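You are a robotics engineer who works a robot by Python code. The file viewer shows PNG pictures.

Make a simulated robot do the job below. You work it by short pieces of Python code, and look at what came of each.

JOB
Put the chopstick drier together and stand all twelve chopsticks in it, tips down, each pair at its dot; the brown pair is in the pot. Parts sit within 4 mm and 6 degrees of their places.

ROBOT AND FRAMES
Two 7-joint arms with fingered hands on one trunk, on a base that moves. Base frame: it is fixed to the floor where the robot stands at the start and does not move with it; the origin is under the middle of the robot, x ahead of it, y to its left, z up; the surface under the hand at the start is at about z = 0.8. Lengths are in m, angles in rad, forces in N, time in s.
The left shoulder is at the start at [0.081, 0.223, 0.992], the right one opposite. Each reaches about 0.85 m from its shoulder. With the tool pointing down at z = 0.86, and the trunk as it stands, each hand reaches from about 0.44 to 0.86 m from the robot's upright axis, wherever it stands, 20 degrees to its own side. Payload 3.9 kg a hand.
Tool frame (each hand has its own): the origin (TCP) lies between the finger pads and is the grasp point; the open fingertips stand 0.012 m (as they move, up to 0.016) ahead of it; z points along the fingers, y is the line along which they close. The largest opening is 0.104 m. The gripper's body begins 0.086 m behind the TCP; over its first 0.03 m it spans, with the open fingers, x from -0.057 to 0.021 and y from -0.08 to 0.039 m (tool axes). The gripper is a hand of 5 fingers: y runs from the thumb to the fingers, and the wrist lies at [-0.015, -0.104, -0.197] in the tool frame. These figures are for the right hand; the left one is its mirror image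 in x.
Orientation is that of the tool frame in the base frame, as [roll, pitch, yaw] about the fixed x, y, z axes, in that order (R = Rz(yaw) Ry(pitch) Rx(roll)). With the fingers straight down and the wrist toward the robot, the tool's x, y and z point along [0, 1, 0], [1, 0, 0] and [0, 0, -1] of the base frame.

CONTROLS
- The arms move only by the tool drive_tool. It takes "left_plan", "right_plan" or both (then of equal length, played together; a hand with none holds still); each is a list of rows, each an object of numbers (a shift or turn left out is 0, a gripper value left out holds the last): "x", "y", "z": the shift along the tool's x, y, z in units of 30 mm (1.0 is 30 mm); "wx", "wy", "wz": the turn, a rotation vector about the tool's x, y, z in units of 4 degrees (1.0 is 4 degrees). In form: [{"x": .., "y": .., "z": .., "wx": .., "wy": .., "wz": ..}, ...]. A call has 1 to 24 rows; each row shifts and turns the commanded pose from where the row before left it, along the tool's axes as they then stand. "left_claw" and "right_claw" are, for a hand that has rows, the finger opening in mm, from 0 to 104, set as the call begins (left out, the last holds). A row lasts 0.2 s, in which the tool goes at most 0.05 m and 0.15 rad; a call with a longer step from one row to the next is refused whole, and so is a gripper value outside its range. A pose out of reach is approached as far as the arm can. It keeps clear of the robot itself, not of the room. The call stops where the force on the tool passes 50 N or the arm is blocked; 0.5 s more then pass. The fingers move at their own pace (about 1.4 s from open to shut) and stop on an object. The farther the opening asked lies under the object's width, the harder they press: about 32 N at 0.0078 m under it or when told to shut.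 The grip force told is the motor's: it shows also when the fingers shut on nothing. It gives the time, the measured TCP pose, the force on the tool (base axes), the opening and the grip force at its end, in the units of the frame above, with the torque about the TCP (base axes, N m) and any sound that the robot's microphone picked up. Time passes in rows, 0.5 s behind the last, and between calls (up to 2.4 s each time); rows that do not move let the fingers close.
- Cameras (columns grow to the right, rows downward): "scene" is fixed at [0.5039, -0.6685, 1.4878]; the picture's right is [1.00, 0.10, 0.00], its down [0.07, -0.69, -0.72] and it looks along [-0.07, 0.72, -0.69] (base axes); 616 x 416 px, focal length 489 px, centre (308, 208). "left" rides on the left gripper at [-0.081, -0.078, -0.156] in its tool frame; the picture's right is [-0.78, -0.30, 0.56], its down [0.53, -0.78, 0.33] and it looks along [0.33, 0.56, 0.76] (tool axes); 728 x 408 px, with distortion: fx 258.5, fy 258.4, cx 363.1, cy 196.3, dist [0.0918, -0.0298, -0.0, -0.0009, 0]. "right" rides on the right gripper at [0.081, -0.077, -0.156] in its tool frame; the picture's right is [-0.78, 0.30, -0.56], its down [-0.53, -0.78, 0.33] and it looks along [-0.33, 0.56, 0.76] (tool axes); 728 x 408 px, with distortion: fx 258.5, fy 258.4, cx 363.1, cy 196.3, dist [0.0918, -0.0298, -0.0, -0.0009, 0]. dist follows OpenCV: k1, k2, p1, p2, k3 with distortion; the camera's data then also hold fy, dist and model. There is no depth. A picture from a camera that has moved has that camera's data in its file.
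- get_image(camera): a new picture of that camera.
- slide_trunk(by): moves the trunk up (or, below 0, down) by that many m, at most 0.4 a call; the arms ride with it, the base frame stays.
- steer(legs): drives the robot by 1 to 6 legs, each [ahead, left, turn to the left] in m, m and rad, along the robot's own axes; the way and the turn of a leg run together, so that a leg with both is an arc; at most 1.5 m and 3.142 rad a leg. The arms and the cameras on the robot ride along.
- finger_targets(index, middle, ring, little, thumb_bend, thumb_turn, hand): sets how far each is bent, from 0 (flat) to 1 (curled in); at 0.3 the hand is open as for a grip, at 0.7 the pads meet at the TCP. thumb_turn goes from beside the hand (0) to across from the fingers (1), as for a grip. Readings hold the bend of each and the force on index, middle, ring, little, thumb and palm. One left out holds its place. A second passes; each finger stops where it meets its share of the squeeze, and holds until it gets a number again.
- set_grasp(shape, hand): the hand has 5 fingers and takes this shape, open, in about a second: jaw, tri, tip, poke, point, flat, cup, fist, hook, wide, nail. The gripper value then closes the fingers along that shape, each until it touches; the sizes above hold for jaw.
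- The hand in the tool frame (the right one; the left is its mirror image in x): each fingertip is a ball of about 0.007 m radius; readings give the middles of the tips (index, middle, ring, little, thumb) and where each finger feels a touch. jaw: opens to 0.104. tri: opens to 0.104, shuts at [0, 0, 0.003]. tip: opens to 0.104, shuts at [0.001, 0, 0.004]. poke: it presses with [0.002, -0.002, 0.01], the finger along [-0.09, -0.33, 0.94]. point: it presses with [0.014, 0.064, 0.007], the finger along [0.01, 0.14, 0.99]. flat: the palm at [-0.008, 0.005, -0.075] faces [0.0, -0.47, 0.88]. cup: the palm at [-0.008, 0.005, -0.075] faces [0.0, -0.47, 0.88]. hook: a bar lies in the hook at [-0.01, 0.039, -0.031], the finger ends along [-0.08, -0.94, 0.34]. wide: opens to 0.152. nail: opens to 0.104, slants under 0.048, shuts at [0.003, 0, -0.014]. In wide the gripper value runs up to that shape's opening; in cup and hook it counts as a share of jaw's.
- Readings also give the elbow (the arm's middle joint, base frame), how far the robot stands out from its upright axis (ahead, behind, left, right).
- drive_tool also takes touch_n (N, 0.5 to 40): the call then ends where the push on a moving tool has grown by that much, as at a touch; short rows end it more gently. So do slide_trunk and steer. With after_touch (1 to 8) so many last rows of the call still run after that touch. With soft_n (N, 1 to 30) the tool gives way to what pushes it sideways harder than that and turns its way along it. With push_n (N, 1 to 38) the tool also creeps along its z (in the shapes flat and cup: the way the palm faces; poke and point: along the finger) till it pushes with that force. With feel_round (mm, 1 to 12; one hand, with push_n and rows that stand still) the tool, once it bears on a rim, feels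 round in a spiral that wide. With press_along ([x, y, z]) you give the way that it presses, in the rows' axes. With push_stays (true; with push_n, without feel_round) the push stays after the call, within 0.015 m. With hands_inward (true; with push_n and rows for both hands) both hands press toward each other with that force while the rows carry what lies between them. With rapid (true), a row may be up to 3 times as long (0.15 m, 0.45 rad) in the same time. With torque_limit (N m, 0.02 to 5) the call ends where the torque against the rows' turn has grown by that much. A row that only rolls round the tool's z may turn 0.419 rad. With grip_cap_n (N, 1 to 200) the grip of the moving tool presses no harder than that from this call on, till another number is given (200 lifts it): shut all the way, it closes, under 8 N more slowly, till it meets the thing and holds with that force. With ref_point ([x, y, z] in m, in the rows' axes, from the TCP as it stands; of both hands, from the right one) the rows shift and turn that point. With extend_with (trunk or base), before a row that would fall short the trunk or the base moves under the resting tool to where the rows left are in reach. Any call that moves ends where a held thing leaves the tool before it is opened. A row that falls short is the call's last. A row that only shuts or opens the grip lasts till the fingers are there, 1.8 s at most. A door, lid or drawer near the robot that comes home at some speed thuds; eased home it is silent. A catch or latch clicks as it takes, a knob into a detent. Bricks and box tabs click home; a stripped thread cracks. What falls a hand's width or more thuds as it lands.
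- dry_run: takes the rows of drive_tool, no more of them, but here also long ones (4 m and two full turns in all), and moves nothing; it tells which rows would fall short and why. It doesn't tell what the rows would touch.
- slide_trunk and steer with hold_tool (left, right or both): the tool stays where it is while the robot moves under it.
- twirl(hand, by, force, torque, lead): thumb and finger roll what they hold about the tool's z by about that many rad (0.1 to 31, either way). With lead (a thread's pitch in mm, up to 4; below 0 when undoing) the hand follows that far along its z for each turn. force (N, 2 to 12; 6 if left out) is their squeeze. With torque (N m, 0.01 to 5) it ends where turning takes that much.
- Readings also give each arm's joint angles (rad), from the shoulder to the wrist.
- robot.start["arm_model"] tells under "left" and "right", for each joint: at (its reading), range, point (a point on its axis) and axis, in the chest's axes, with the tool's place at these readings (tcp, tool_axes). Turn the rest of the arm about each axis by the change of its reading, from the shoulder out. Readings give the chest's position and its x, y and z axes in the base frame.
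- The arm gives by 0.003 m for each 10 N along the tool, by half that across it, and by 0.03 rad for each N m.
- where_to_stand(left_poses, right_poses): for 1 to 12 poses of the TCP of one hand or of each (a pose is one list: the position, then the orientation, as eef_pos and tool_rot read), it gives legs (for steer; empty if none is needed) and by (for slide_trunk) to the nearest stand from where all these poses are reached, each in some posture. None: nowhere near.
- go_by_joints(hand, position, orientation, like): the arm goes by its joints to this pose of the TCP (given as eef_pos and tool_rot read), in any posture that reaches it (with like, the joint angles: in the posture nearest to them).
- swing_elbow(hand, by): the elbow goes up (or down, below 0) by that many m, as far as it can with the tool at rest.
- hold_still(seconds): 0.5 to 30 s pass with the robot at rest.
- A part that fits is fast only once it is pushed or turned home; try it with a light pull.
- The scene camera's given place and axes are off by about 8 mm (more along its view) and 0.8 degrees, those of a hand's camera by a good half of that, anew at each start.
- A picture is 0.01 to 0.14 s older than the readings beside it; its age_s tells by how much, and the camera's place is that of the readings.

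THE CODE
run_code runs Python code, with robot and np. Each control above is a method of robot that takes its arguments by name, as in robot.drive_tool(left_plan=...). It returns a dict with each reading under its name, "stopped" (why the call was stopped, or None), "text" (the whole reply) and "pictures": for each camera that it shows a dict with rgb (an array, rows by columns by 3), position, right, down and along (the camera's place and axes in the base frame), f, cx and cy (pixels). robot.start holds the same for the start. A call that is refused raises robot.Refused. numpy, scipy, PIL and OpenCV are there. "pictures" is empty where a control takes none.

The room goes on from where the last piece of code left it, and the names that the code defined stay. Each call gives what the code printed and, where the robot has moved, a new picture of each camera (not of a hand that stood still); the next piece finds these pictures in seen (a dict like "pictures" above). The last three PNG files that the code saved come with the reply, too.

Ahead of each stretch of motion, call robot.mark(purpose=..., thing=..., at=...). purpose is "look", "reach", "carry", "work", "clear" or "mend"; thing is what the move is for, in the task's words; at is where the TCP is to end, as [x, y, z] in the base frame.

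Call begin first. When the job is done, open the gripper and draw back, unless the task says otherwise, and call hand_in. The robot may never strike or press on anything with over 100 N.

Request:
begin()

```text
The code runs in /workdir/runs/start0.
time: 0.0
left_eef_pos: [0.45, 0.1196, 1.0399]
left_tool_rot: [-3.139, 0.0, 1.572]
left_force: [-0.1, 0.9, 0.2]
left_wrist_torque: [-0.01, 0.0, -0.02]
left_opening: 0.1038
left_grasp_force: 0.1
left_shape: jaw
left_bend: [0.3, 0.3, 0.3, 0.3, 0.3, 0.97]
left_finger forces: [0.0, 0.0, 0.0, 0.1, 0.1, 0.0]
left_fingertips: [[-0.0062, 0.0577, 0.0033], [0.011, 0.0588, 0.0046], [0.0281, 0.0596, 0.0003], [0.044, 0.057, -0.0188], [-0.0005, -0.0587, 0.0021]]
left_joint angles: [2.11, 0.604, -1.005, 2.014, 1.442, -2.011, 1.299]
left_elbow: [0.3456, 0.3969, 1.082]
right_eef_pos: [0.4419, -0.2713, 1.0734]
right_tool_rot: [-3.139, 0.0, 1.571]
right_force: [0.9, 0.2, -0.3]
right_wrist_torque: [0.01, -0.03, -0.01]
right_opening: 0.1036
right_grasp_force: 0.0
right_shape: jaw
right_bend: [0.3, 0.3, 0.3, 0.3, 0.3, 0.97]
right_finger forces: [0.0, 0.0, 0.0, 0.1, 0.0, 0.0]
right_fingertips: [[0.0056, 0.0586, 0.0031], [-0.0114, 0.0592, 0.004], [-0.0283, 0.0596, -0.0004], [-0.0433, 0.0565, -0.0192], [-0.0006, -0.0592, 0.002]]
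right_joint angles: [0.218, 2.25, 0.642, 1.967, 2.004, -1.246, 0.75]
right_elbow: [0.1031, -0.4685, 1.208]
trunk travel left (down, up): [-0.125, 0.266]
robot x, y, heading: [-0.0016, 0.0016, 0.001]
stands out: [0.526, 0.44, 0.47, 0.552]
chest position: [0.0444, -0.001, 1.0014]
chest axes: [[0.9681, 0.0002, -0.2504], [0.0, 1.0, 0.0006], [0.2504, -0.0006, 0.9681]]
at 0 s; pictures: scene, right, left
```

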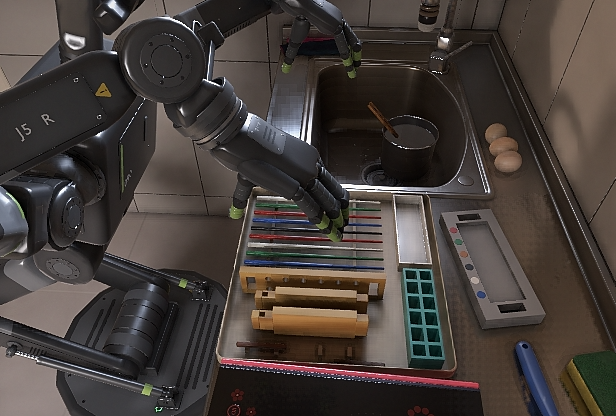

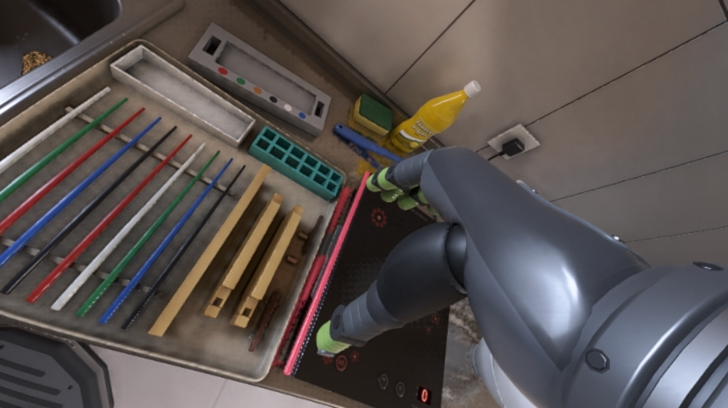

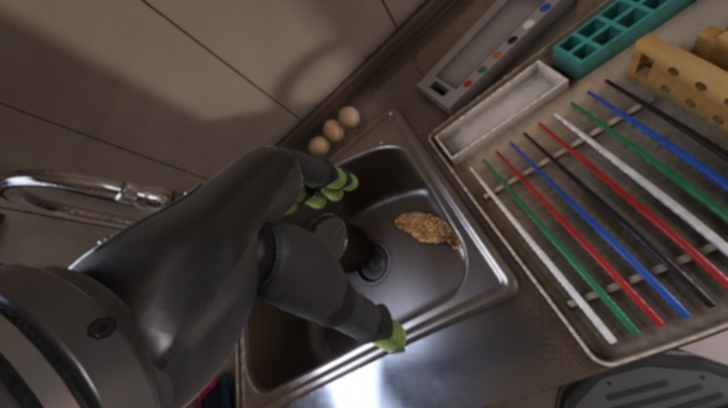

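```python
import numpy as np, cv2, os
from PIL import Image
print(robot.start.keys())
P0=robot.start['pictures']
for k,v in P0.items():
    print(k,{a:(b if a!='rgb' else b.shape) for a,b in v.items()})
def crop(p,box,s,name):
    im=Image.fromarray(np.asarray(p['rgb']).astype(np.uint8)).crop(box)
    im=im.resize((int(im.width*s),int(im.height*s)),Image.LANCZOS); im.save(name)
crop(P0['scene'],(200,170,580,416),4,'a.png')
crop(P0['right'],(0,0,400,408),3,'b.png')
crop(P0['left'],(400,0,728,408),3,'c.png')
print(robot.start['arm_model'])
print(os.getcwd())
```

```text
dict_keys(['stopped', 'text', 'time', 'left_eef_pos', 'left_tool_rot', 'left_force', 'left_wrist_torque', 'left_opening', 'left_grasp_force', 'left_shape', 'left_bend', 'left_finger forces', 'left_fingertips', 'left_joint angles', 'left_elbow', 'right_eef_pos', 'right_tool_rot', 'right_force', 'right_wrist_torque', 'right_opening', 'right_grasp_force', 'right_shape', 'right_bend', 'right_finger forces', 'right_fingertips', 'right_joint angles', 'right_elbow', 'trunk travel left (down, up)', 'robot x, y, heading', 'stands out', 'chest position', 'chest axes', 'pictures', 'arm_model'])
scene {'position': array([ 0.5039, -0.6685,  1.4878]), 'right': array([0.9954, 0.0953, 0.    ]), 'down': array([ 0.0662, -0.6913, -0.7196]), 'along': array([-0.0686,  0.7163, -0.6944]), 'f': 489.1, 'cx': 308.0, 'cy': 208.0, 'age_s': 0.098, 'rgb': (416, 616, 3)}
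right {'position': array([ 0.3656, -0.1919,  1.2284]), 'right': array([ 0.2974, -0.7767,  0.5551]), 'down': array([-0.7772, -0.5346, -0.3317]), 'along': array([ 0.5545, -0.3328, -0.7628]), 'f': 258.5, 'cx': 363.1, 'cy': 196.3, 'fy': 258.4, 'dist': array([ 0.0918, -0.0298, -0.    , -0.0009,  0.    ]), 'model': 'radial', 'age_s': 0.075, 'rgb': (408, 728, 3)}
left {'position': array([0.3726, 0.0389, 1.1961]), 'right': array([-0.2975, -0.7763, -0.5557]), 'down': array([-0.7772,  0.535 , -0.3313]), 'along': array([ 0.5545,  0.3333, -0.7625]), 'f': 258.5, 'cx': 363.1, 'cy': 196.3, 'fy': 258.4, 'dist': array([ 0.0918, -0.0298, -0.    , -0.0009,  0.    ]), 'model': 'radial', 'age_s': 0.102, 'rgb': (408, 728, 3)}
{'left': {'at': [2.1108, 0.60336, -1.00461, 2.01481, 1.44147, -2.01097, 1.29835], 'range': [[-1.15192, 2.96706], [-0.40143, 2.56563], [-2.56563, 2.56563], [0.03491, 2.51327], [-2.86234, 2.86234], [-2.00713, 2.00713], [-3.00197, 3.00197]], 'point': [[0.0383, 0.1542, 0.0002], [0.0383, 0.2237, 0.0002], [0.1076, 0.2795, 0.0419], [0.2721, 0.3957, 0.1533], [0.2683, 0.3157, 0.2112], [0.2308, 0.1366, 0.305], [0.2739, 0.1366, 0.2708]], 'axis': [[-0.0002, -1.0, 0.0006], [-0.5155, 0.0006, 0.8569], [-0.7056, -0.5676, -0.4242], [0.6959, -0.4422, -0.5659], [0.1824, 0.871, -0.4562], [-0.5991, -0.2695, -0.754], [-0.783, 0.0005, 0.622]], 'slides': [False, False, False, False, False, False, False], 'tcp': [0.3815, 0.1215, 0.1403], 'tool_axes': [[0.0001, 1.0, -0.0007], [0.968, 0.0001, 0.251], [0.251, -0.0007, -0.968]]}, 'right': {'at': [0.21852, 2.25043, 0.64176, 1.96699, 2.00311, -1.24651, 0.75136], 'range': [[-1.15192, 2.96706], [-0.40143, 2.56563], [-2.56563, 2.56563], [0.03491, 2.51327], [-2.86234, 2.86234], [-2.00713, 2.00713], [-3.00197, 3.00197]], 'point': [[0.0382, -0.1529, 0.0004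], [0.0382, -0.2224, 0.0005], [0.0247, -0.2988, 0.0608], [0.0068, -0.4696, 0.2141], [0.0754, -0.4184, 0.2635], [0.2153, -0.2853, 0.3342], [0.2584, -0.2853, 0.2999]], 'axis': [[-0.0002, -1.0, 0.0006], [-0.9759, 0.0, -0.2183], [-0.1374, -0.7774, 0.6138], [-0.7201, 0.5039, 0.477], [0.6805, 0.6473, 0.3434], [0.4249, -0.7304, 0.5347], [0.7827, -0.0003, -0.6224]], 'slides': [False, False, False, False, False, False, False], 'tcp': [0.3658, -0.2704, 0.1694], 'tool_axes': [[-0.0001, 1.0, -0.0006], [0.9681, 0.0002, 0.2505], [0.2505, -0.0006, -0.9681]]}}
/workdir/runs/start0
at 0 s; pictures: a.png, b.png, c.png
```

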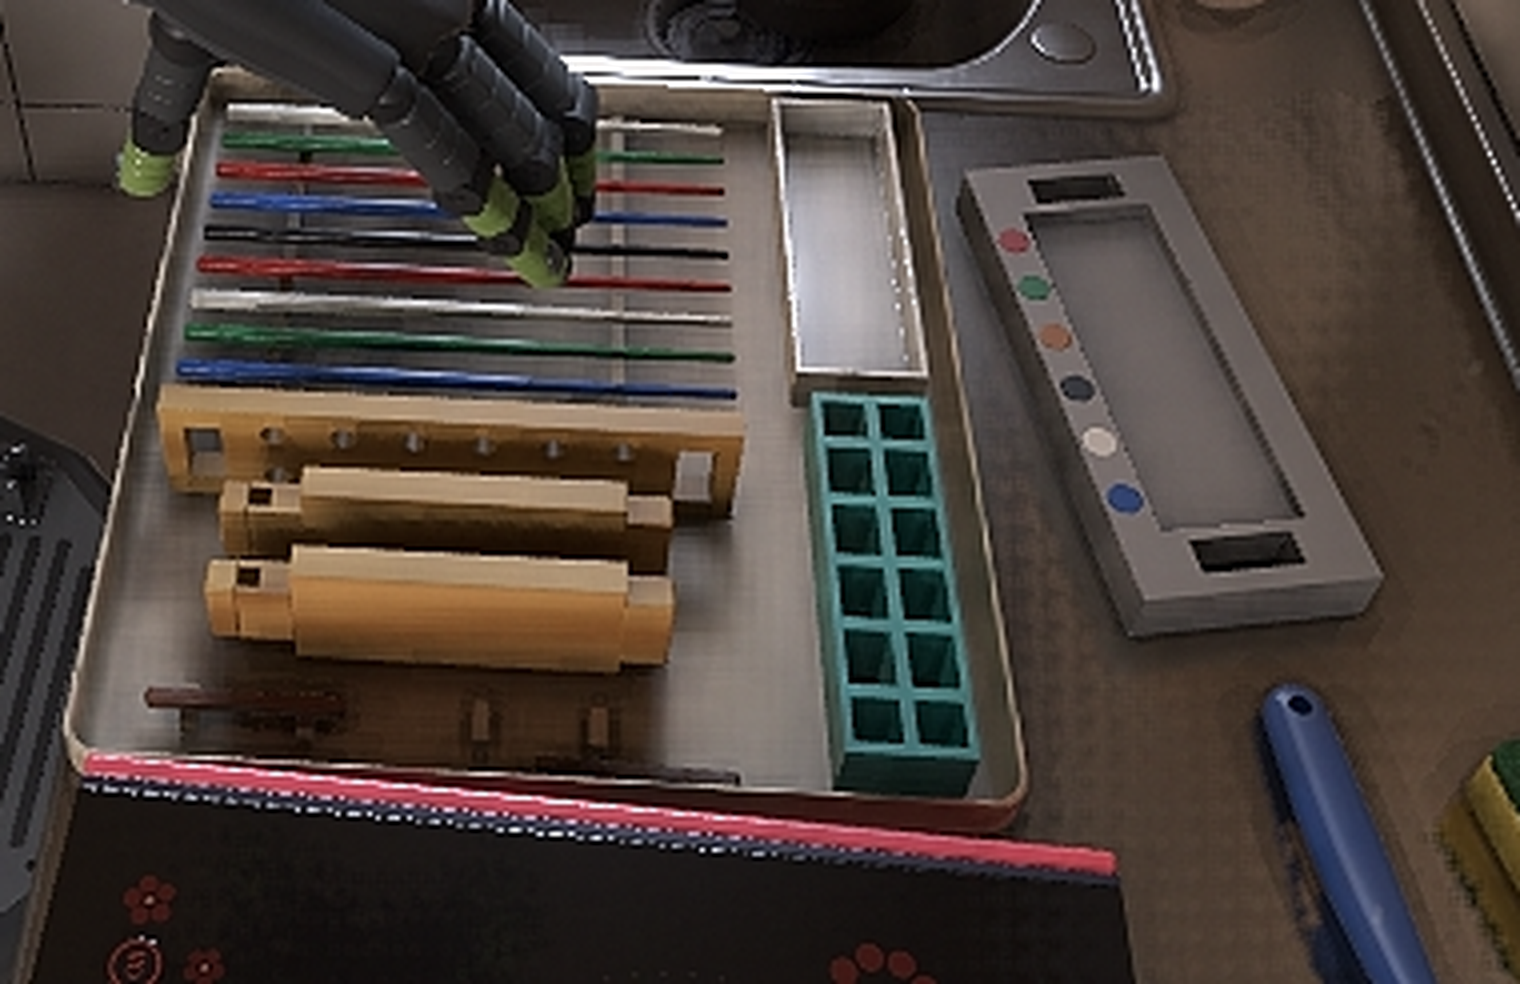

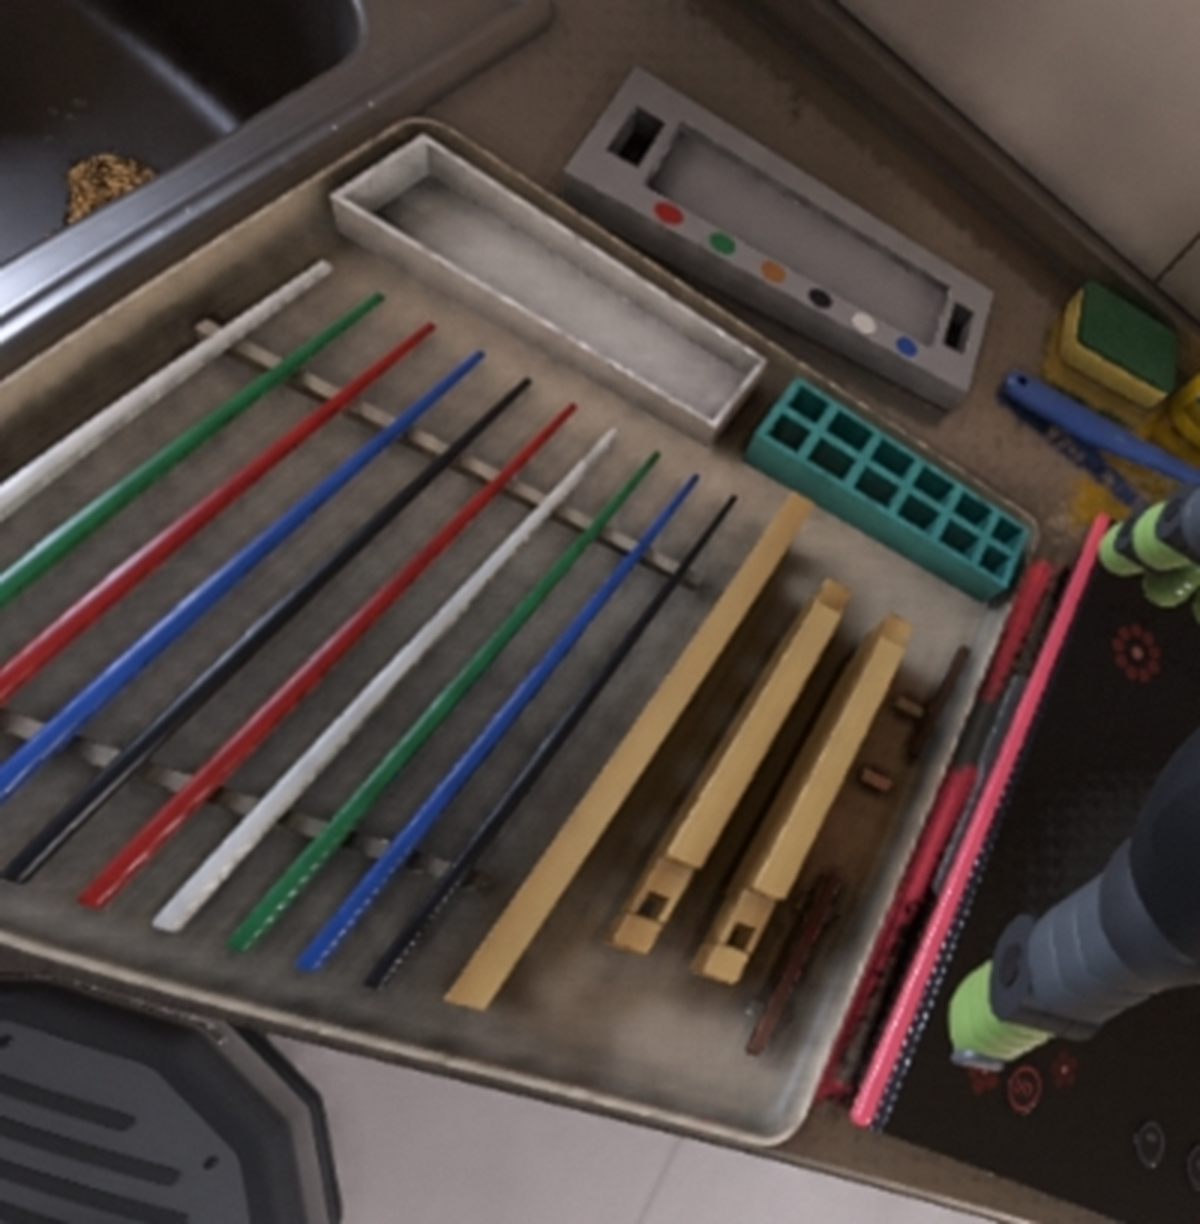

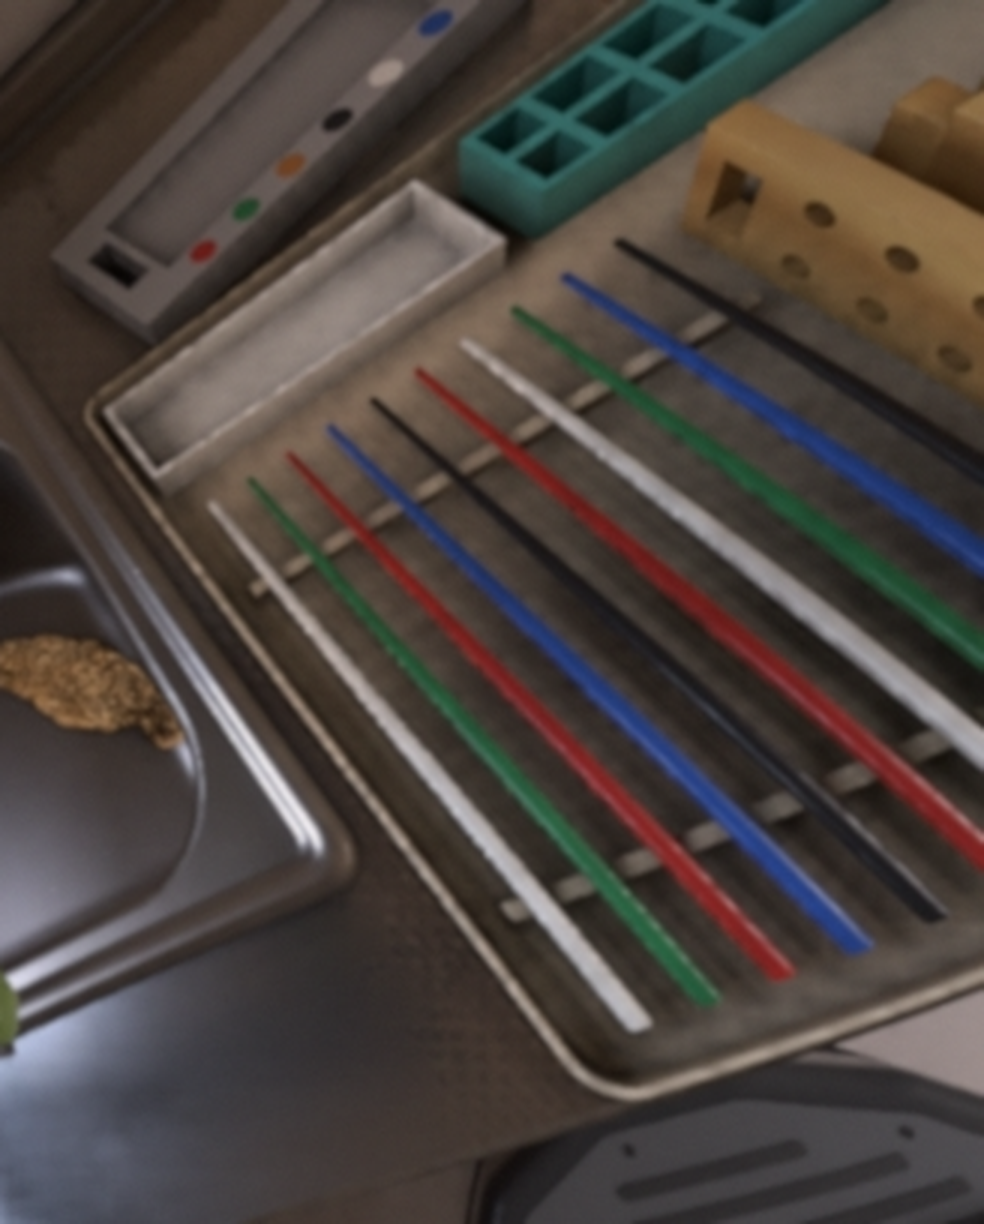

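```python
def crop(p,box,s,name=None,gam=1.0):
    a=np.asarray(p['rgb']).astype(np.float32)/255
    a=(a**gam*255).astype(np.uint8)
    im=Image.fromarray(a).crop(box)
    im=im.resize((int(im.width*s),int(im.height*s)),Image.BICUBIC)
    if name: im.save(name)
    return im
crop(P0['scene'],(215,290,425,385),7,'a.png',0.6)
crop(P0['right'],(190,180,350,380),6,'b.png',0.6)
crop(P0['scene'],(330,60,480,210),7,'c.png',0.6)
```

```text
at 0 s; pictures: a.png, b.png, c.png
```

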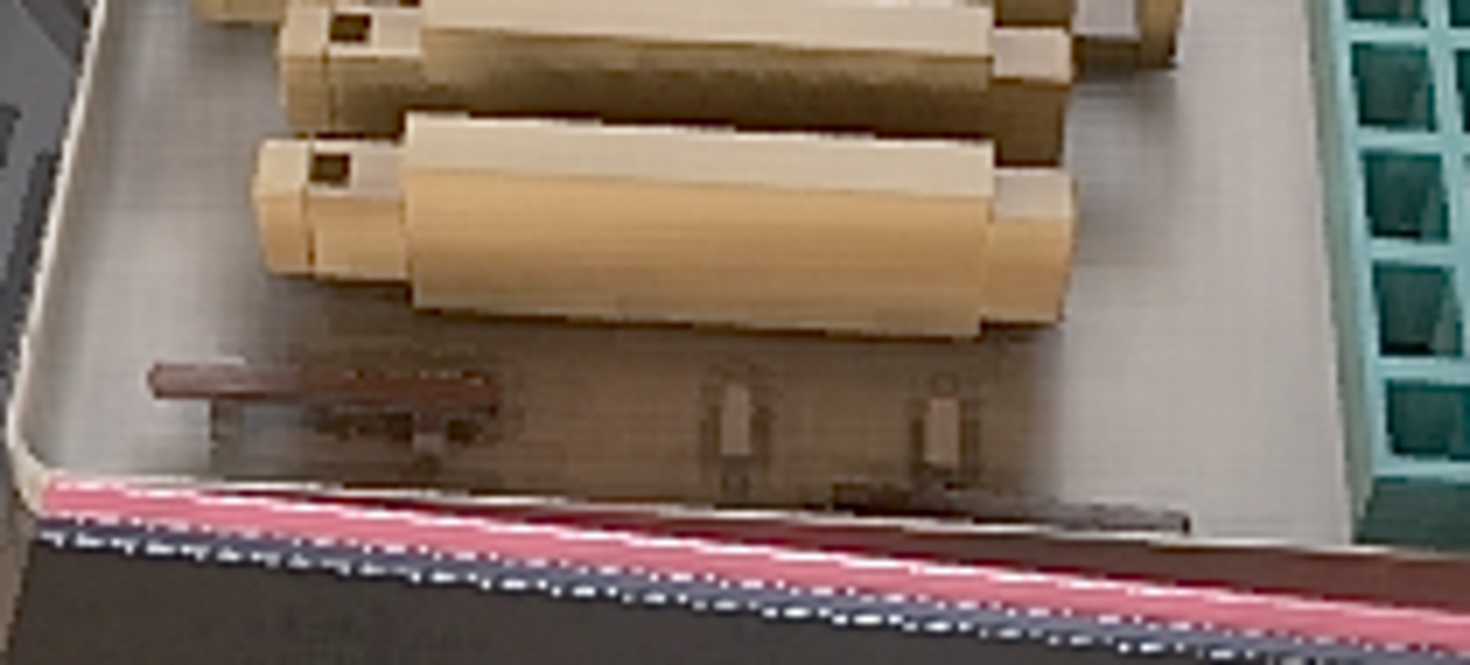

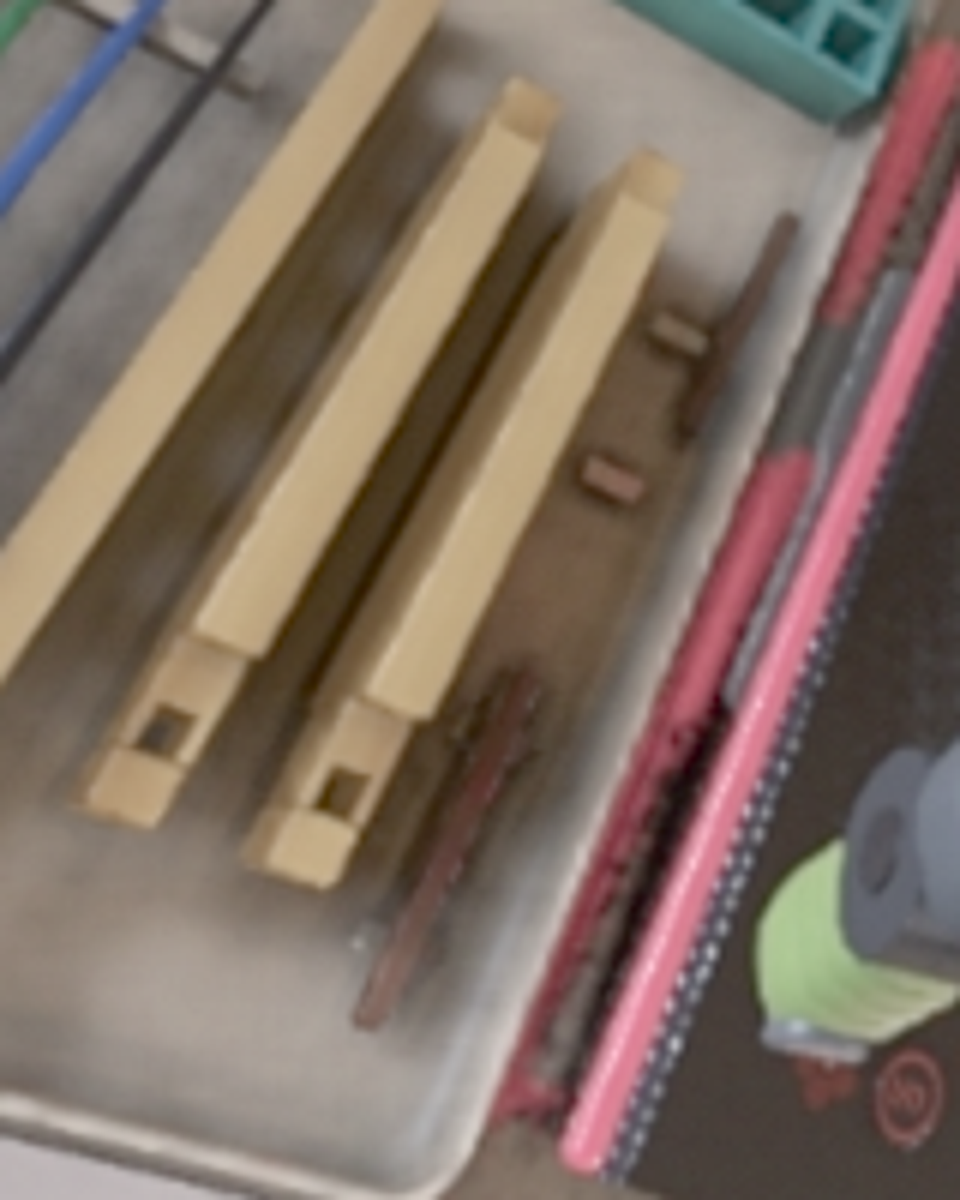

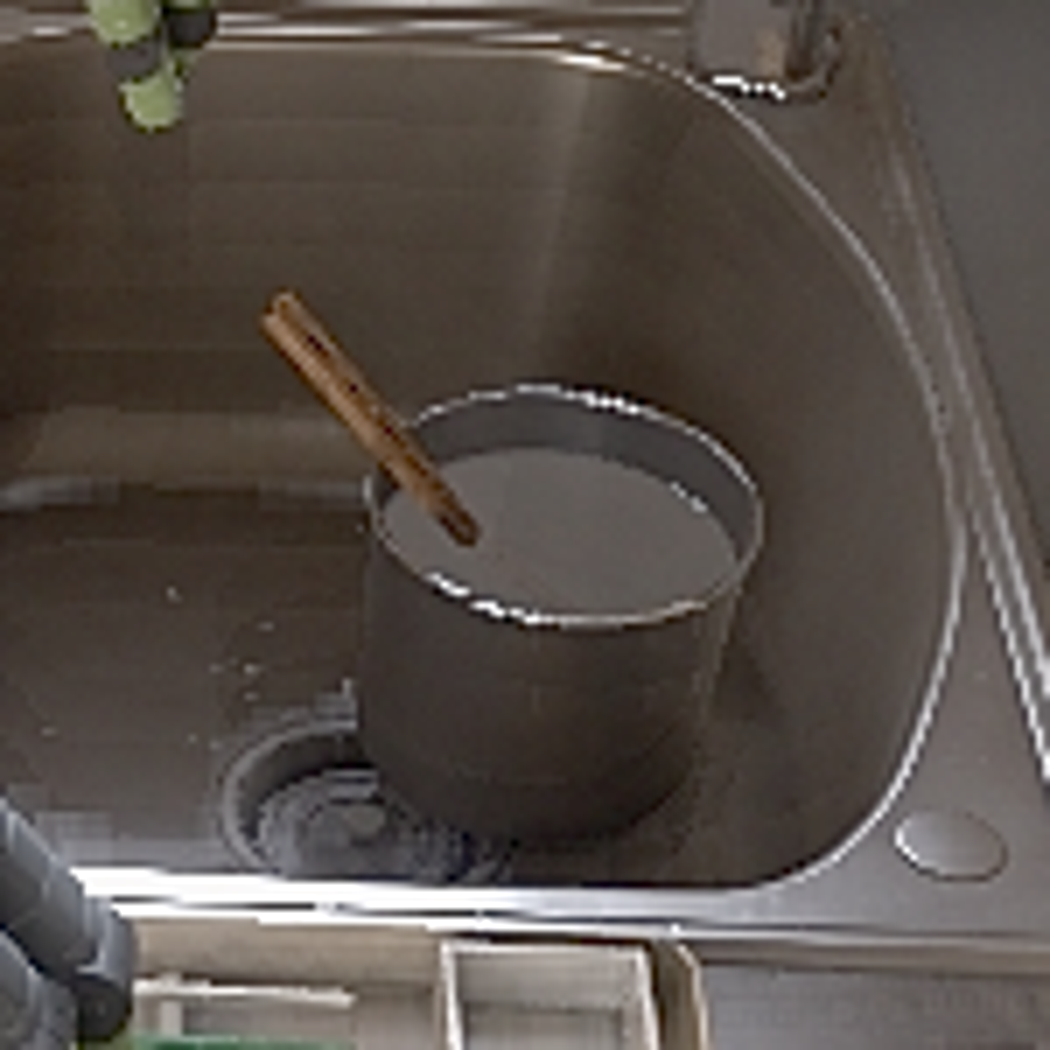

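```python
from scipy.spatial.transform import Rotation as Rot
from scipy.optimize import least_squares
from PIL import ImageDraw
np.set_printoptions(precision=4,suppress=True,linewidth=160)
def camR(p): 
    M=np.array([p['right'],p['down'],p['along']],float).T
    U,_,Vt=np.linalg.svd(M); return U@Vt
def proj(p,X):
    X=np.atleast_2d(X); c=(X-p['position'])@camR(p)
    x=c[:,0]/c[:,2]; y=c[:,1]/c[:,2]
    if 'dist' in p:
        k1,k2,p1,p2,k3=p['dist']; r2=x*x+y*y; d=1+k1*r2+k2*r2*r2+k3*r2**3
        x,y=x*d+2*p1*x*y+p2*(r2+2*x*x), y*d+p1*(r2+2*y*y)+2*p2*x*y
    return np.c_[p['f']*x+p['cx'],p.get('fy',p['f'])*y+p['cy']]
def ray(p,uv):
    xd=(uv[0]-p['cx'])/p['f']; yd=(uv[1]-p['cy'])/p.get('fy',p['f']); x,y=xd,yd
    if 'dist' in p:
        k1,k2,p1,p2,k3=p['dist']
        for i in range(40):
            r2=x*x+y*y; d=1+k1*r2+k2*r2*r2+k3*r2**3
            x=(xd-2*p1*x*y-p2*(r2+2*x*x))/d; y=(yd-p1*(r2+2*y*y)-2*p2*x*y)/d
    v=camR(p)@np.array([x,y,1.]); return v/np.linalg.norm(v)
def onz(p,uv,z):
    v=ray(p,uv); return p['position']+v*(z-p['position'][2])/v[2]
def tri(obs):
    A=np.zeros((3,3)); b=np.zeros(3)
    for p,uv in obs:
        v=ray(p,uv); M=np.eye(3)-np.outer(v,v); A+=M; b+=M@p['position']
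    X=np.linalg.solve(A,b)
    r=least_squares(lambda X:np.concatenate([proj(p,X)[0]-uv for p,uv in obs]),X)
    return r.x,r.fun
S=lambda u,v:np.array([200+u/4,170+v/4]); Rr=lambda u,v:np.array([u/3,v/3]); Ll=lambda u,v:np.array([400+u/3,v/3])
feat={
'dred':(S(1013,240),Rr(668,212),Ll(203,251)),
'dgreen':(S(1034,287),Rr(722,242),Ll(246,208)),
'dbrown':(S(1055,336),Rr(772,271),Ll(290,165)),
'dblack':(S(1077,387),Rr(820,297),Ll(338,119)),
'dwhite':(S(1100,441),Rr(864,322),Ll(385,73)),
'dblue':(S(1125,497),Rr(906,345),Ll(435,23)),
'bNL':(S(965,172),Rr(567,172),Ll(145,325)),
'bFL':(S(1163,157),Rr(640,68),Ll(52,258)),
'bFR':(S(1383,573),Rr(992,290),None),
'bNR':(S(1142,600),Rr(968,395),None),
'tNL':(S(773,98),Rr(332,195),Ll(158,480)),
'tFL':(S(890,102),Rr(424,135),Ll(106,412)),
'tFR':(S(927,377),Rr(765,361),Ll(416,182)),
'tNR':(S(795,373),Rr(714,425),Ll(505,240)),
'gNL':(S(812,394),Rr(750,440),Ll(545,190)),
'gFL':(S(928,398),Rr(797,379),Ll(460,145)),
'gFR':(S(978,756),Rr(1030,528),None),
'gNR':(S(843,752),Rr(1003,588),None),
'tip0':(S(722,130),Rr(328,265),Ll(212,504)),
'tip1':(S(723,160),Rr(381,296),Ll(251,480)),
'tip2':(S(724,191),Rr(433,326),Ll(290,454)),
'tip3':(S(726,223),Rr(482,353),Ll(331,427)),
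'tip4':(S(728,255),Rr(528,380),Ll(374,400)),
'tip5':(S(730,288),Rr(574,405),Ll(418,371)),
'tip6':(S(731,321),Rr(614,430),Ll(463,342)),
'tip7':(S(734,358),Rr(657,453),Ll(514,310)),
'tip8':(S(736,395),Rr(696,476),Ll(564,277)),
'tip9':(None,Rr(734,496),Ll(617,242)),
'end0':(S(228,110),None,Ll(640,1026)),
'end1':(S(223,141),None,Ll(710,1001)),
'end2':(S(217,171),None,Ll(784,975)),
'end3':(S(211,202),None,Ll(860,948)),
'end4':(S(205,233),Rr(14,877),Ll(936,917)),
'end5':(S(198,265),Rr(90,903),None),
'end6':(S(192,298),Rr(164,927),None),
'end7':(S(186,332),Rr(238,948),None),
'end8':(S(178,368),Rr(307,968),None),
'plNR':(S(160,402),Rr(485,1008),None),
'plFR':(S(745,425),Rr(812,503),Ll(750,100)),
}
cams=[P0['scene'],P0['right'],P0['left']]
for k,o in feat.items():
    X,r=tri([(c,u) for c,u in zip(cams,o) if u is not None]); print(k,X,np.round(r,1))
```

```text
dred [ 0.7015 -0.0469  0.8396] [-3.3  5.6 -1.1 -4.  -0.6 -1.7]
dgreen [ 0.7074 -0.0736  0.8397] [-3.4  5.2 -0.9 -3.9 -0.8 -1.6]
dbrown [ 0.7132 -0.1001  0.839 ] [-3.5  4.9 -0.9 -4.  -0.9 -1.6]
dblack [ 0.7186 -0.1271  0.8393] [-3.6  4.6 -0.9 -3.7 -1.4 -1.8]
dwhite [ 0.7246 -0.1536  0.8384] [-3.6  4.3 -0.8 -3.6 -1.4 -1.8]
dblue [ 0.7304 -0.1805  0.8386] [-3.7  4.  -0.7 -3.5 -1.6 -1.7]
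bNL [ 0.6854 -0.0051  0.837 ] [-2.8  6.6 -1.5 -4.5  0.3 -1.8]
bFL [0.7784 0.0135 0.8363] [-3.3  7.  -1.  -4.2 -1.2 -2.2]
bFR [ 0.8264 -0.2064  0.8401] [-2.4  3.1  0.7 -4.8]
bNR [ 0.7303 -0.2285  0.8419] [-2.8  2.8  0.6 -4.8]
tNL [0.597  0.0339 0.8387] [-2.8  7.2 -1.8 -3.4  0.2 -2.5]
tFL [0.6522 0.0364 0.838 ] [-3.4  7.4 -1.3 -4.  -0.2 -2.2]
tFR [ 0.6568 -0.1264  0.838 ] [-3.5  4.5 -1.4 -3.7 -0.7 -1.7]
tNR [ 0.6025 -0.1283  0.8384] [-2.7  3.8 -1.9 -3.  -0.3 -1.7]
gNL [ 0.6062 -0.1457  0.8456] [-3.8  4.1 -0.7 -4.8  0.  -0.7]
gFL [ 0.6544 -0.1438  0.8446] [-3.7  4.8 -1.9 -4.1 -0.7 -2. ]
gFR [ 0.6607 -0.3025  0.8496] [-2.   1.5  0.4 -3.3]
gNR [ 0.6134 -0.3038  0.847 ] [-2.1  1.4  0.3 -3.2]
tip0 [0.5735 0.0199 0.8288] [-2.7  7.  -1.9 -4.   0.8 -2.1]
tip1 [0.5737 0.0003 0.829 ] [-2.8  6.6 -1.9 -3.8  0.6 -2.2]
tip2 [ 0.5743 -0.0192  0.8288] [-2.7  6.3 -2.  -3.9  0.7 -2. ]
tip3 [ 0.5751 -0.0385  0.829 ] [-2.7  5.7 -2.  -3.7  0.5 -1.9]
tip4 [ 0.5755 -0.0576  0.8288] [-2.9  5.4 -2.  -3.7  0.3 -1.9]
tip5 [ 0.5764 -0.0769  0.8287] [-2.7  5.1 -2.3 -3.6  0.2 -2. ]
tip6 [ 0.5766 -0.0954  0.8286] [-2.8  4.8 -2.1 -3.9  0.3 -1.7]
tip7 [ 0.5774 -0.1154  0.8283] [-3.   4.4 -2.2 -3.4 -0.1 -1.9]
tip8 [ 0.5782 -0.1347  0.8279] [-2.9  4.1 -2.2 -3.6 -0.  -1.7]
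tip9 [ 0.5826 -0.1584  0.8172] [ 0.1 -0.3  0.1  0.2]
end0 [0.3409 0.0168 0.8427] [1.1 0.  0.2 0.3]
end1 [ 0.3414 -0.0023  0.84  ] [1.  0.  0.2 0.3]
end2 [ 0.3418 -0.0215  0.8387] [1.1 0.1 0.2 0.3]
end3 [ 0.3421 -0.0406  0.8371] [1.  0.1 0.2 0.3]
end4 [ 0.342  -0.0646  0.823 ] [ 0.8  6.9 -2.9 -3.7  1.9 -0.6]
end5 [ 0.3429 -0.0956  0.8529] [-1.4  0.2  0.1 -0.7]
end6 [ 0.3431 -0.1135  0.8511] [-1.6  0.2  0.1 -0.8]
end7 [ 0.3439 -0.132   0.8501] [-1.6  0.2  0.  -0.8]
end8 [ 0.3442 -0.1504  0.8483] [-1.4  0.1  0.  -0.7]
plNR [ 0.3502 -0.2001  0.8881] [-1.5  0.1  0.  -0.8]
plFR [ 0.5747 -0.1862  0.872 ] [-4.1  4.6 -2.7 -3.5 -0.8 -2.3]
at 0 s; pictures: none, as the robot has not moved
```

```python
CAL={'scene':np.zeros(6),'right':np.zeros(6),'left':np.zeros(6)}
def corr(p,name,c=None):
    c=CAL[name] if c is None else c
    R0=camR(p); R=R0@Rot.from_rotvec(c[:3]).as_matrix()
    q=dict(p); q['position']=np.array(p['position'])+R0@c[3:]; q['right'],q['down'],q['along']=R.T
    return q
PIC={'s0':('scene',P0['scene']),'r0':('right',P0['right']),'l0':('left',P0['left'])}
OBS=[]  # (feature, picture, uv, sigma)
for k,o in feat.items():
    for pn,u in zip(['s0','r0','l0'],o):
        if u is not None: OBS.append((k,pn,u,0.5))
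def C(pn): return corr(PIC[pn][1],PIC[pn][0])
def BA(extra=None,verbose=True):
    names=sorted(set(o[0] for o in OBS)); names=[n for n in names if sum(o[0]==n for o in OBS)>1]
    X0=[tri([(C(o[1]),o[2]) for o in OBS if o[0]==n])[0] for n in names]
    idx={n:i for i,n in enumerate(names)}
    cn=['scene','right','left']
    sig={'scene':np.r_[[np.radians(.6)]*3,.006,.006,.01],'right':np.r_[[np.radians(.35)]*3,.003,.003,.005],'left':np.r_[[np.radians(.35)]*3,.003,.003,.005]}
    pns=sorted(set(o[1] for o in OBS))
    grp={pn:[o for o in OBS if o[1]==pn and o[0] in idx] for pn in pns}
    def f(x):
        cal={n:x[6*i:6*i+6] for i,n in enumerate(cn)}; X=x[18:].reshape(-1,3); r=[]
        for pn in pns:
            g=grp[pn]
            if not g: continue
            q=corr(PIC[pn][1],PIC[pn][0],cal[PIC[pn][0]])
            r.append(((proj(q,X[[idx[o[0]] for o in g]])-np.array([o[2] for o in g]))/np.array([o[3] for o in g])[:,None]).ravel())
        for n in cn: r.append(cal[n]/sig[n])
        if extra: r.append(np.array(extra({n:X[i] for n,i in idx.items()},cal)))
        return np.concatenate(r)
    x0=np.r_[np.concatenate([CAL[n] for n in cn]),np.ravel(X0)]
    r=least_squares(f,x0,loss='soft_l1',x_scale=0.01)
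    for i,n in enumerate(cn): CAL[n]=r.x[6*i:6*i+6].copy()
    F={n:r.x[18:].reshape(-1,3)[i] for n,i in idx.items()}
    if verbose:
        for n in cn: print(n,np.degrees(CAL[n][:3]),CAL[n][3:]*1000)
        for n in names: print(n,F[n],[ (o[1],np.round(proj(C(o[1]),F[n])[0]-o[2],1).tolist()) for o in OBS if o[0]==n])
    return F
def ex(X,cal):
    r=[]
    g=['dred','dgreen','dbrown','dblack','dwhite','dblue','bNL','bFL','bFR','bNR']
    m=np.mean([X[k][2] for k in g]); r+=[(X[k][2]-m)/.001 for k in g]
    for g in (['tip%d'%i for i in range(10)],['end%d'%i for i in range(9)],['tNL','tFL','tFR','tNR'],['gNL','gFL','gFR','gNR'],['plNR','plFR']):
        m=np.mean([X[k][2] for k in g]); r+=[(X[k][2]-m)/.001 for k in g]
    return r
F=BA(ex)
```

```text
scene [-1.0235  0.1424 -0.1268] [-2.6564  4.8903  5.3144]
right [ 0.1634 -0.0338  0.0758] [-0.0988  0.3831  0.4043]
left [-0.3582 -0.153   0.1356] [-1.5839 -0.7636 -0.9002]
bFL [0.7859 0.0158 0.8242] [('s0', [-0.1, 0.0]), ('r0', [-0.3, -0.1]), ('l0', [0.0, -0.8])]
bFR [ 0.833  -0.2103  0.8247] [('s0', [-0.0, -0.0]), ('r0', [0.1, -0.1])]
bNL [ 0.692  -0.0029  0.824 ] [('s0', [0.1, -0.1]), ('r0', [-0.3, -0.4]), ('l0', [1.2, -0.2])]
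bNR [ 0.7368 -0.2326  0.8249] [('s0', [-0.2, 0.2]), ('r0', [-0.0, -0.4])]
dblack [ 0.7263 -0.1291  0.8252] [('s0', [0.0, 0.0]), ('r0', [0.1, 0.2]), ('l0', [-0.1, 0.1])]
dblue [ 0.7379 -0.184   0.825 ] [('s0', [-0.0, 0.0]), ('r0', [0.1, 0.1]), ('l0', [-0.1, -0.0])]
dbrown [ 0.7209 -0.1011  0.825 ] [('s0', [0.1, -0.1]), ('r0', [0.2, -0.1]), ('l0', [0.1, 0.3])]
dgreen [ 0.7153 -0.0736  0.8253] [('s0', [0.2, -0.1]), ('r0', [0.2, 0.1]), ('l0', [0.0, 0.4])]
dred [ 0.7094 -0.0458  0.8252] [('s0', [0.3, -0.1]), ('r0', [0.0, 0.1]), ('l0', [0.1, 0.3])]
dwhite [ 0.7321 -0.1563  0.8248] [('s0', [0.0, -0.1]), ('r0', [-0.0, 0.1]), ('l0', [-0.0, -0.0])]
end0 [0.3371 0.0172 0.8112] [('s0', [0.2, 0.1]), ('l0', [0.0, 0.1])]
end1 [ 0.338  -0.0035  0.8108] [('s0', [0.1, -0.2]), ('l0', [0.1, 0.0])]
end2 [ 0.3386 -0.0241  0.8108] [('s0', [0.1, -0.1]), ('l0', [0.1, 0.0])]
end3 [ 0.3391 -0.0444  0.8107] [('s0', [0.1, -0.2]), ('l0', [0.0, -0.0])]
end4 [ 0.3402 -0.0644  0.8111] [('s0', [0.2, -0.2]), ('r0', [0.1, 0.2]), ('l0', [-0.0, 0.0])]
end5 [ 0.3406 -0.0848  0.811 ] [('s0', [0.2, -0.1]), ('r0', [-0.0, 0.1])]
end6 [ 0.341  -0.1051  0.8111] [('s0', [-0.1, 0.1]), ('r0', [-0.0, -0.0])]
end7 [ 0.342  -0.1257  0.8114] [('s0', [-0.2, 0.3]), ('r0', [-0.1, -0.1])]
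end8 [ 0.3425 -0.1461  0.8114] [('s0', [-0.0, 0.3]), ('r0', [-0.1, -0.1])]
gFL [ 0.6612 -0.1464  0.831 ] [('s0', [-0.1, 0.3]), ('r0', [-0.4, -0.6]), ('l0', [0.1, -0.3])]
gFR [ 0.6661 -0.3083  0.8321] [('s0', [0.3, 0.1]), ('r0', [-0.6, 0.5])]
gNL [ 0.613  -0.1488  0.8315] [('s0', [-0.2, 0.0]), ('r0', [1.6, -1.5]), ('l0', [0.2, 0.8])]
gNR [ 0.6179 -0.3103  0.831 ] [('s0', [0.1, -0.3]), ('r0', [0.2, 0.3])]
plFR [ 0.5799 -0.1907  0.8594] [('s0', [-1.0, 0.7]), ('r0', [-0.4, -0.1]), ('l0', [-0.2, -0.6])]
plNR [ 0.3493 -0.2006  0.8594] [('s0', [-0.4, 0.0]), ('r0', [0.0, -0.2])]
tFL [0.6593 0.0412 0.8237] [('s0', [-0.3, 0.3]), ('r0', [-0.0, -0.1]), ('l0', [-0.2, -0.2])]
tFR [ 0.6638 -0.1284  0.8237] [('s0', [-0.0, -0.1]), ('r0', [0.1, -0.0]), ('l0', [0.0, 0.1])]
tNL [0.6032 0.0391 0.8238] [('s0', [0.0, 0.0]), ('r0', [-0.2, 0.4]), ('l0', [-0.3, -0.4])]
tNR [ 0.6087 -0.1305  0.8238] [('s0', [0.5, -0.6]), ('r0', [0.1, 0.6]), ('l0', [0.0, 0.2])]
tip0 [0.5792 0.0246 0.8131] [('s0', [-0.1, 0.2]), ('r0', [-0.0, -0.2]), ('l0', [0.1, -0.1])]
tip1 [0.5794 0.0041 0.8132] [('s0', [-0.2, 0.1]), ('r0', [0.0, -0.0]), ('l0', [-0.1, -0.1])]
tip2 [ 0.58   -0.0164  0.8131] [('s0', [0.0, 0.1]), ('r0', [-0.0, -0.1]), ('l0', [0.1, 0.0])]
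tip3 [ 0.5808 -0.0366  0.8132] [('s0', [0.1, -0.1]), ('r0', [0.1, 0.1]), ('l0', [-0.0, 0.1])]
tip4 [ 0.5812 -0.0567  0.8132] [('s0', [-0.1, -0.1]), ('r0', [0.2, 0.1]), ('l0', [-0.1, 0.1])]
tip5 [ 0.5822 -0.0769  0.8132] [('s0', [0.0, -0.0]), ('r0', [-0.0, 0.1]), ('l0', [-0.0, -0.0])]
tip6 [ 0.5823 -0.0963  0.8131] [('s0', [0.0, -0.0]), ('r0', [0.1, -0.2]), ('l0', [0.1, 0.2])]
tip7 [ 0.5832 -0.1172  0.813 ] [('s0', [-0.1, -0.1]), ('r0', [0.0, 0.2]), ('l0', [-0.1, -0.1])]
tip8 [ 0.5839 -0.1373  0.8128] [('s0', [-0.0, -0.1]), ('r0', [0.0, -0.1]), ('l0', [0.0, -0.0])]
tip9 [ 0.5847 -0.1575  0.8132] [('r0', [-0.1, 0.2]), ('l0', [-0.1, -0.1])]
at 0 s; pictures: none, as the robot has not moved
```

```python
def warp(p,O,U,V,ur,vr,res=0.00025,gam=0.7,grid=0.01,name=None,lab=True):
    # plane O+u*U+v*V ; picture right = u, picture up = v
    us=np.arange(ur[0],ur[1],res)+res/2; vs=np.arange(vr[1],vr[0],-res)-res/2
    uu,vv=np.meshgrid(us,vs); X=np.array(O)+uu.reshape(-1,1)*np.array(U)+vv.reshape(-1,1)*np.array(V)
    uv=proj(p,X).reshape(len(vs),len(us),2).astype(np.float32)-0.5
    a=cv2.remap(np.asarray(p['rgb']).astype(np.float32),uv[...,0],uv[...,1],cv2.INTER_CUBIC)
    a=(np.clip(a/255,0,1)**gam*255).astype(np.uint8)
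    im=Image.fromarray(a).convert('RGBA')
    if grid:
        ov=Image.new('RGBA',im.size,(0,0,0,0)); d=ImageDraw.Draw(ov)
        for u in np.arange(np.ceil(ur[0]/grid-1e-6)*grid,ur[1],grid):
            x=(u-ur[0])/res; d.line([x,0,x,im.height],fill=(0,255,255,60)); d.text((x+2,2),'%d'%round(u*1000),fill=(255,255,0,255))
        for v in np.arange(np.ceil(vr[0]/grid-1e-6)*grid,vr[1],grid):
            y=(vr[1]-v)/res; d.line([0,y,im.width,y],fill=(0,255,255,60)); d.text((2,y-11),'%d'%round(v*1000),fill=(255,255,0,255))
        im=Image.alpha_composite(im,ov)
    im=im.convert('RGB')
    if name: im.save(name)
    return im
def ortho(p,z,xr,yr,**k): return warp(p,[0,0,z],[1,0,0],[0,1,0],xr,yr,**k)
def hcat(ims,name):
    W=sum(i.width for i in ims); H=max(i.height for i in ims); o=Image.new('RGB',(W,H)); x=0
    for i in ims: o.paste(i,(x,0)); x+=i.width
    o.save(name)
def vcat(ims,name):
    W=max(i.width for i in ims); H=sum(i.height for i in ims); o=Image.new('RGB',(W,H)); y=0
    for i in ims: o.paste(i,(0,y)); y+=i.height
    o.save(name)
# base frame of the drier
dots=np.array([F[k] for k in ['dred','dgreen','dbrown','dblack','dwhite','dblue']])
dl=dots[0]-dots[-1]; dl[2]=0; print(np.linalg.norm(dl)/5); BL=dl/np.linalg.norm(dl); BS=np.array([BL[1],-BL[0],0]); 
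BC=np.mean([F[k] for k in ['bNL','bFL','bFR','bNR']],0); print(BC,BL,BS,np.degrees(np.arctan2(BS[1],BS[0])))
hcat([warp(C(n),BC,BS,BL,(-.06,.06),(-.13,.13)) for n in ['s0','r0','l0']],'a.png')
hcat([ortho(C(n),0.8238,(.59,.68),(-.14,.06)) for n in ['s0','r0','l0']],'b.png')
hcat([ortho(C(n),0.8313,(.60,.68),(-.32,-.13)) for n in ['s0','r0','l0']],'c.png')
```

```text
0.028232233031386233
[ 0.7619 -0.1075  0.8244] [-0.2019  0.9794  0.    ] [0.9794 0.2019 0.    ] 11.645744234479743
at 0 s; pictures: a.png, b.png, c.png
```

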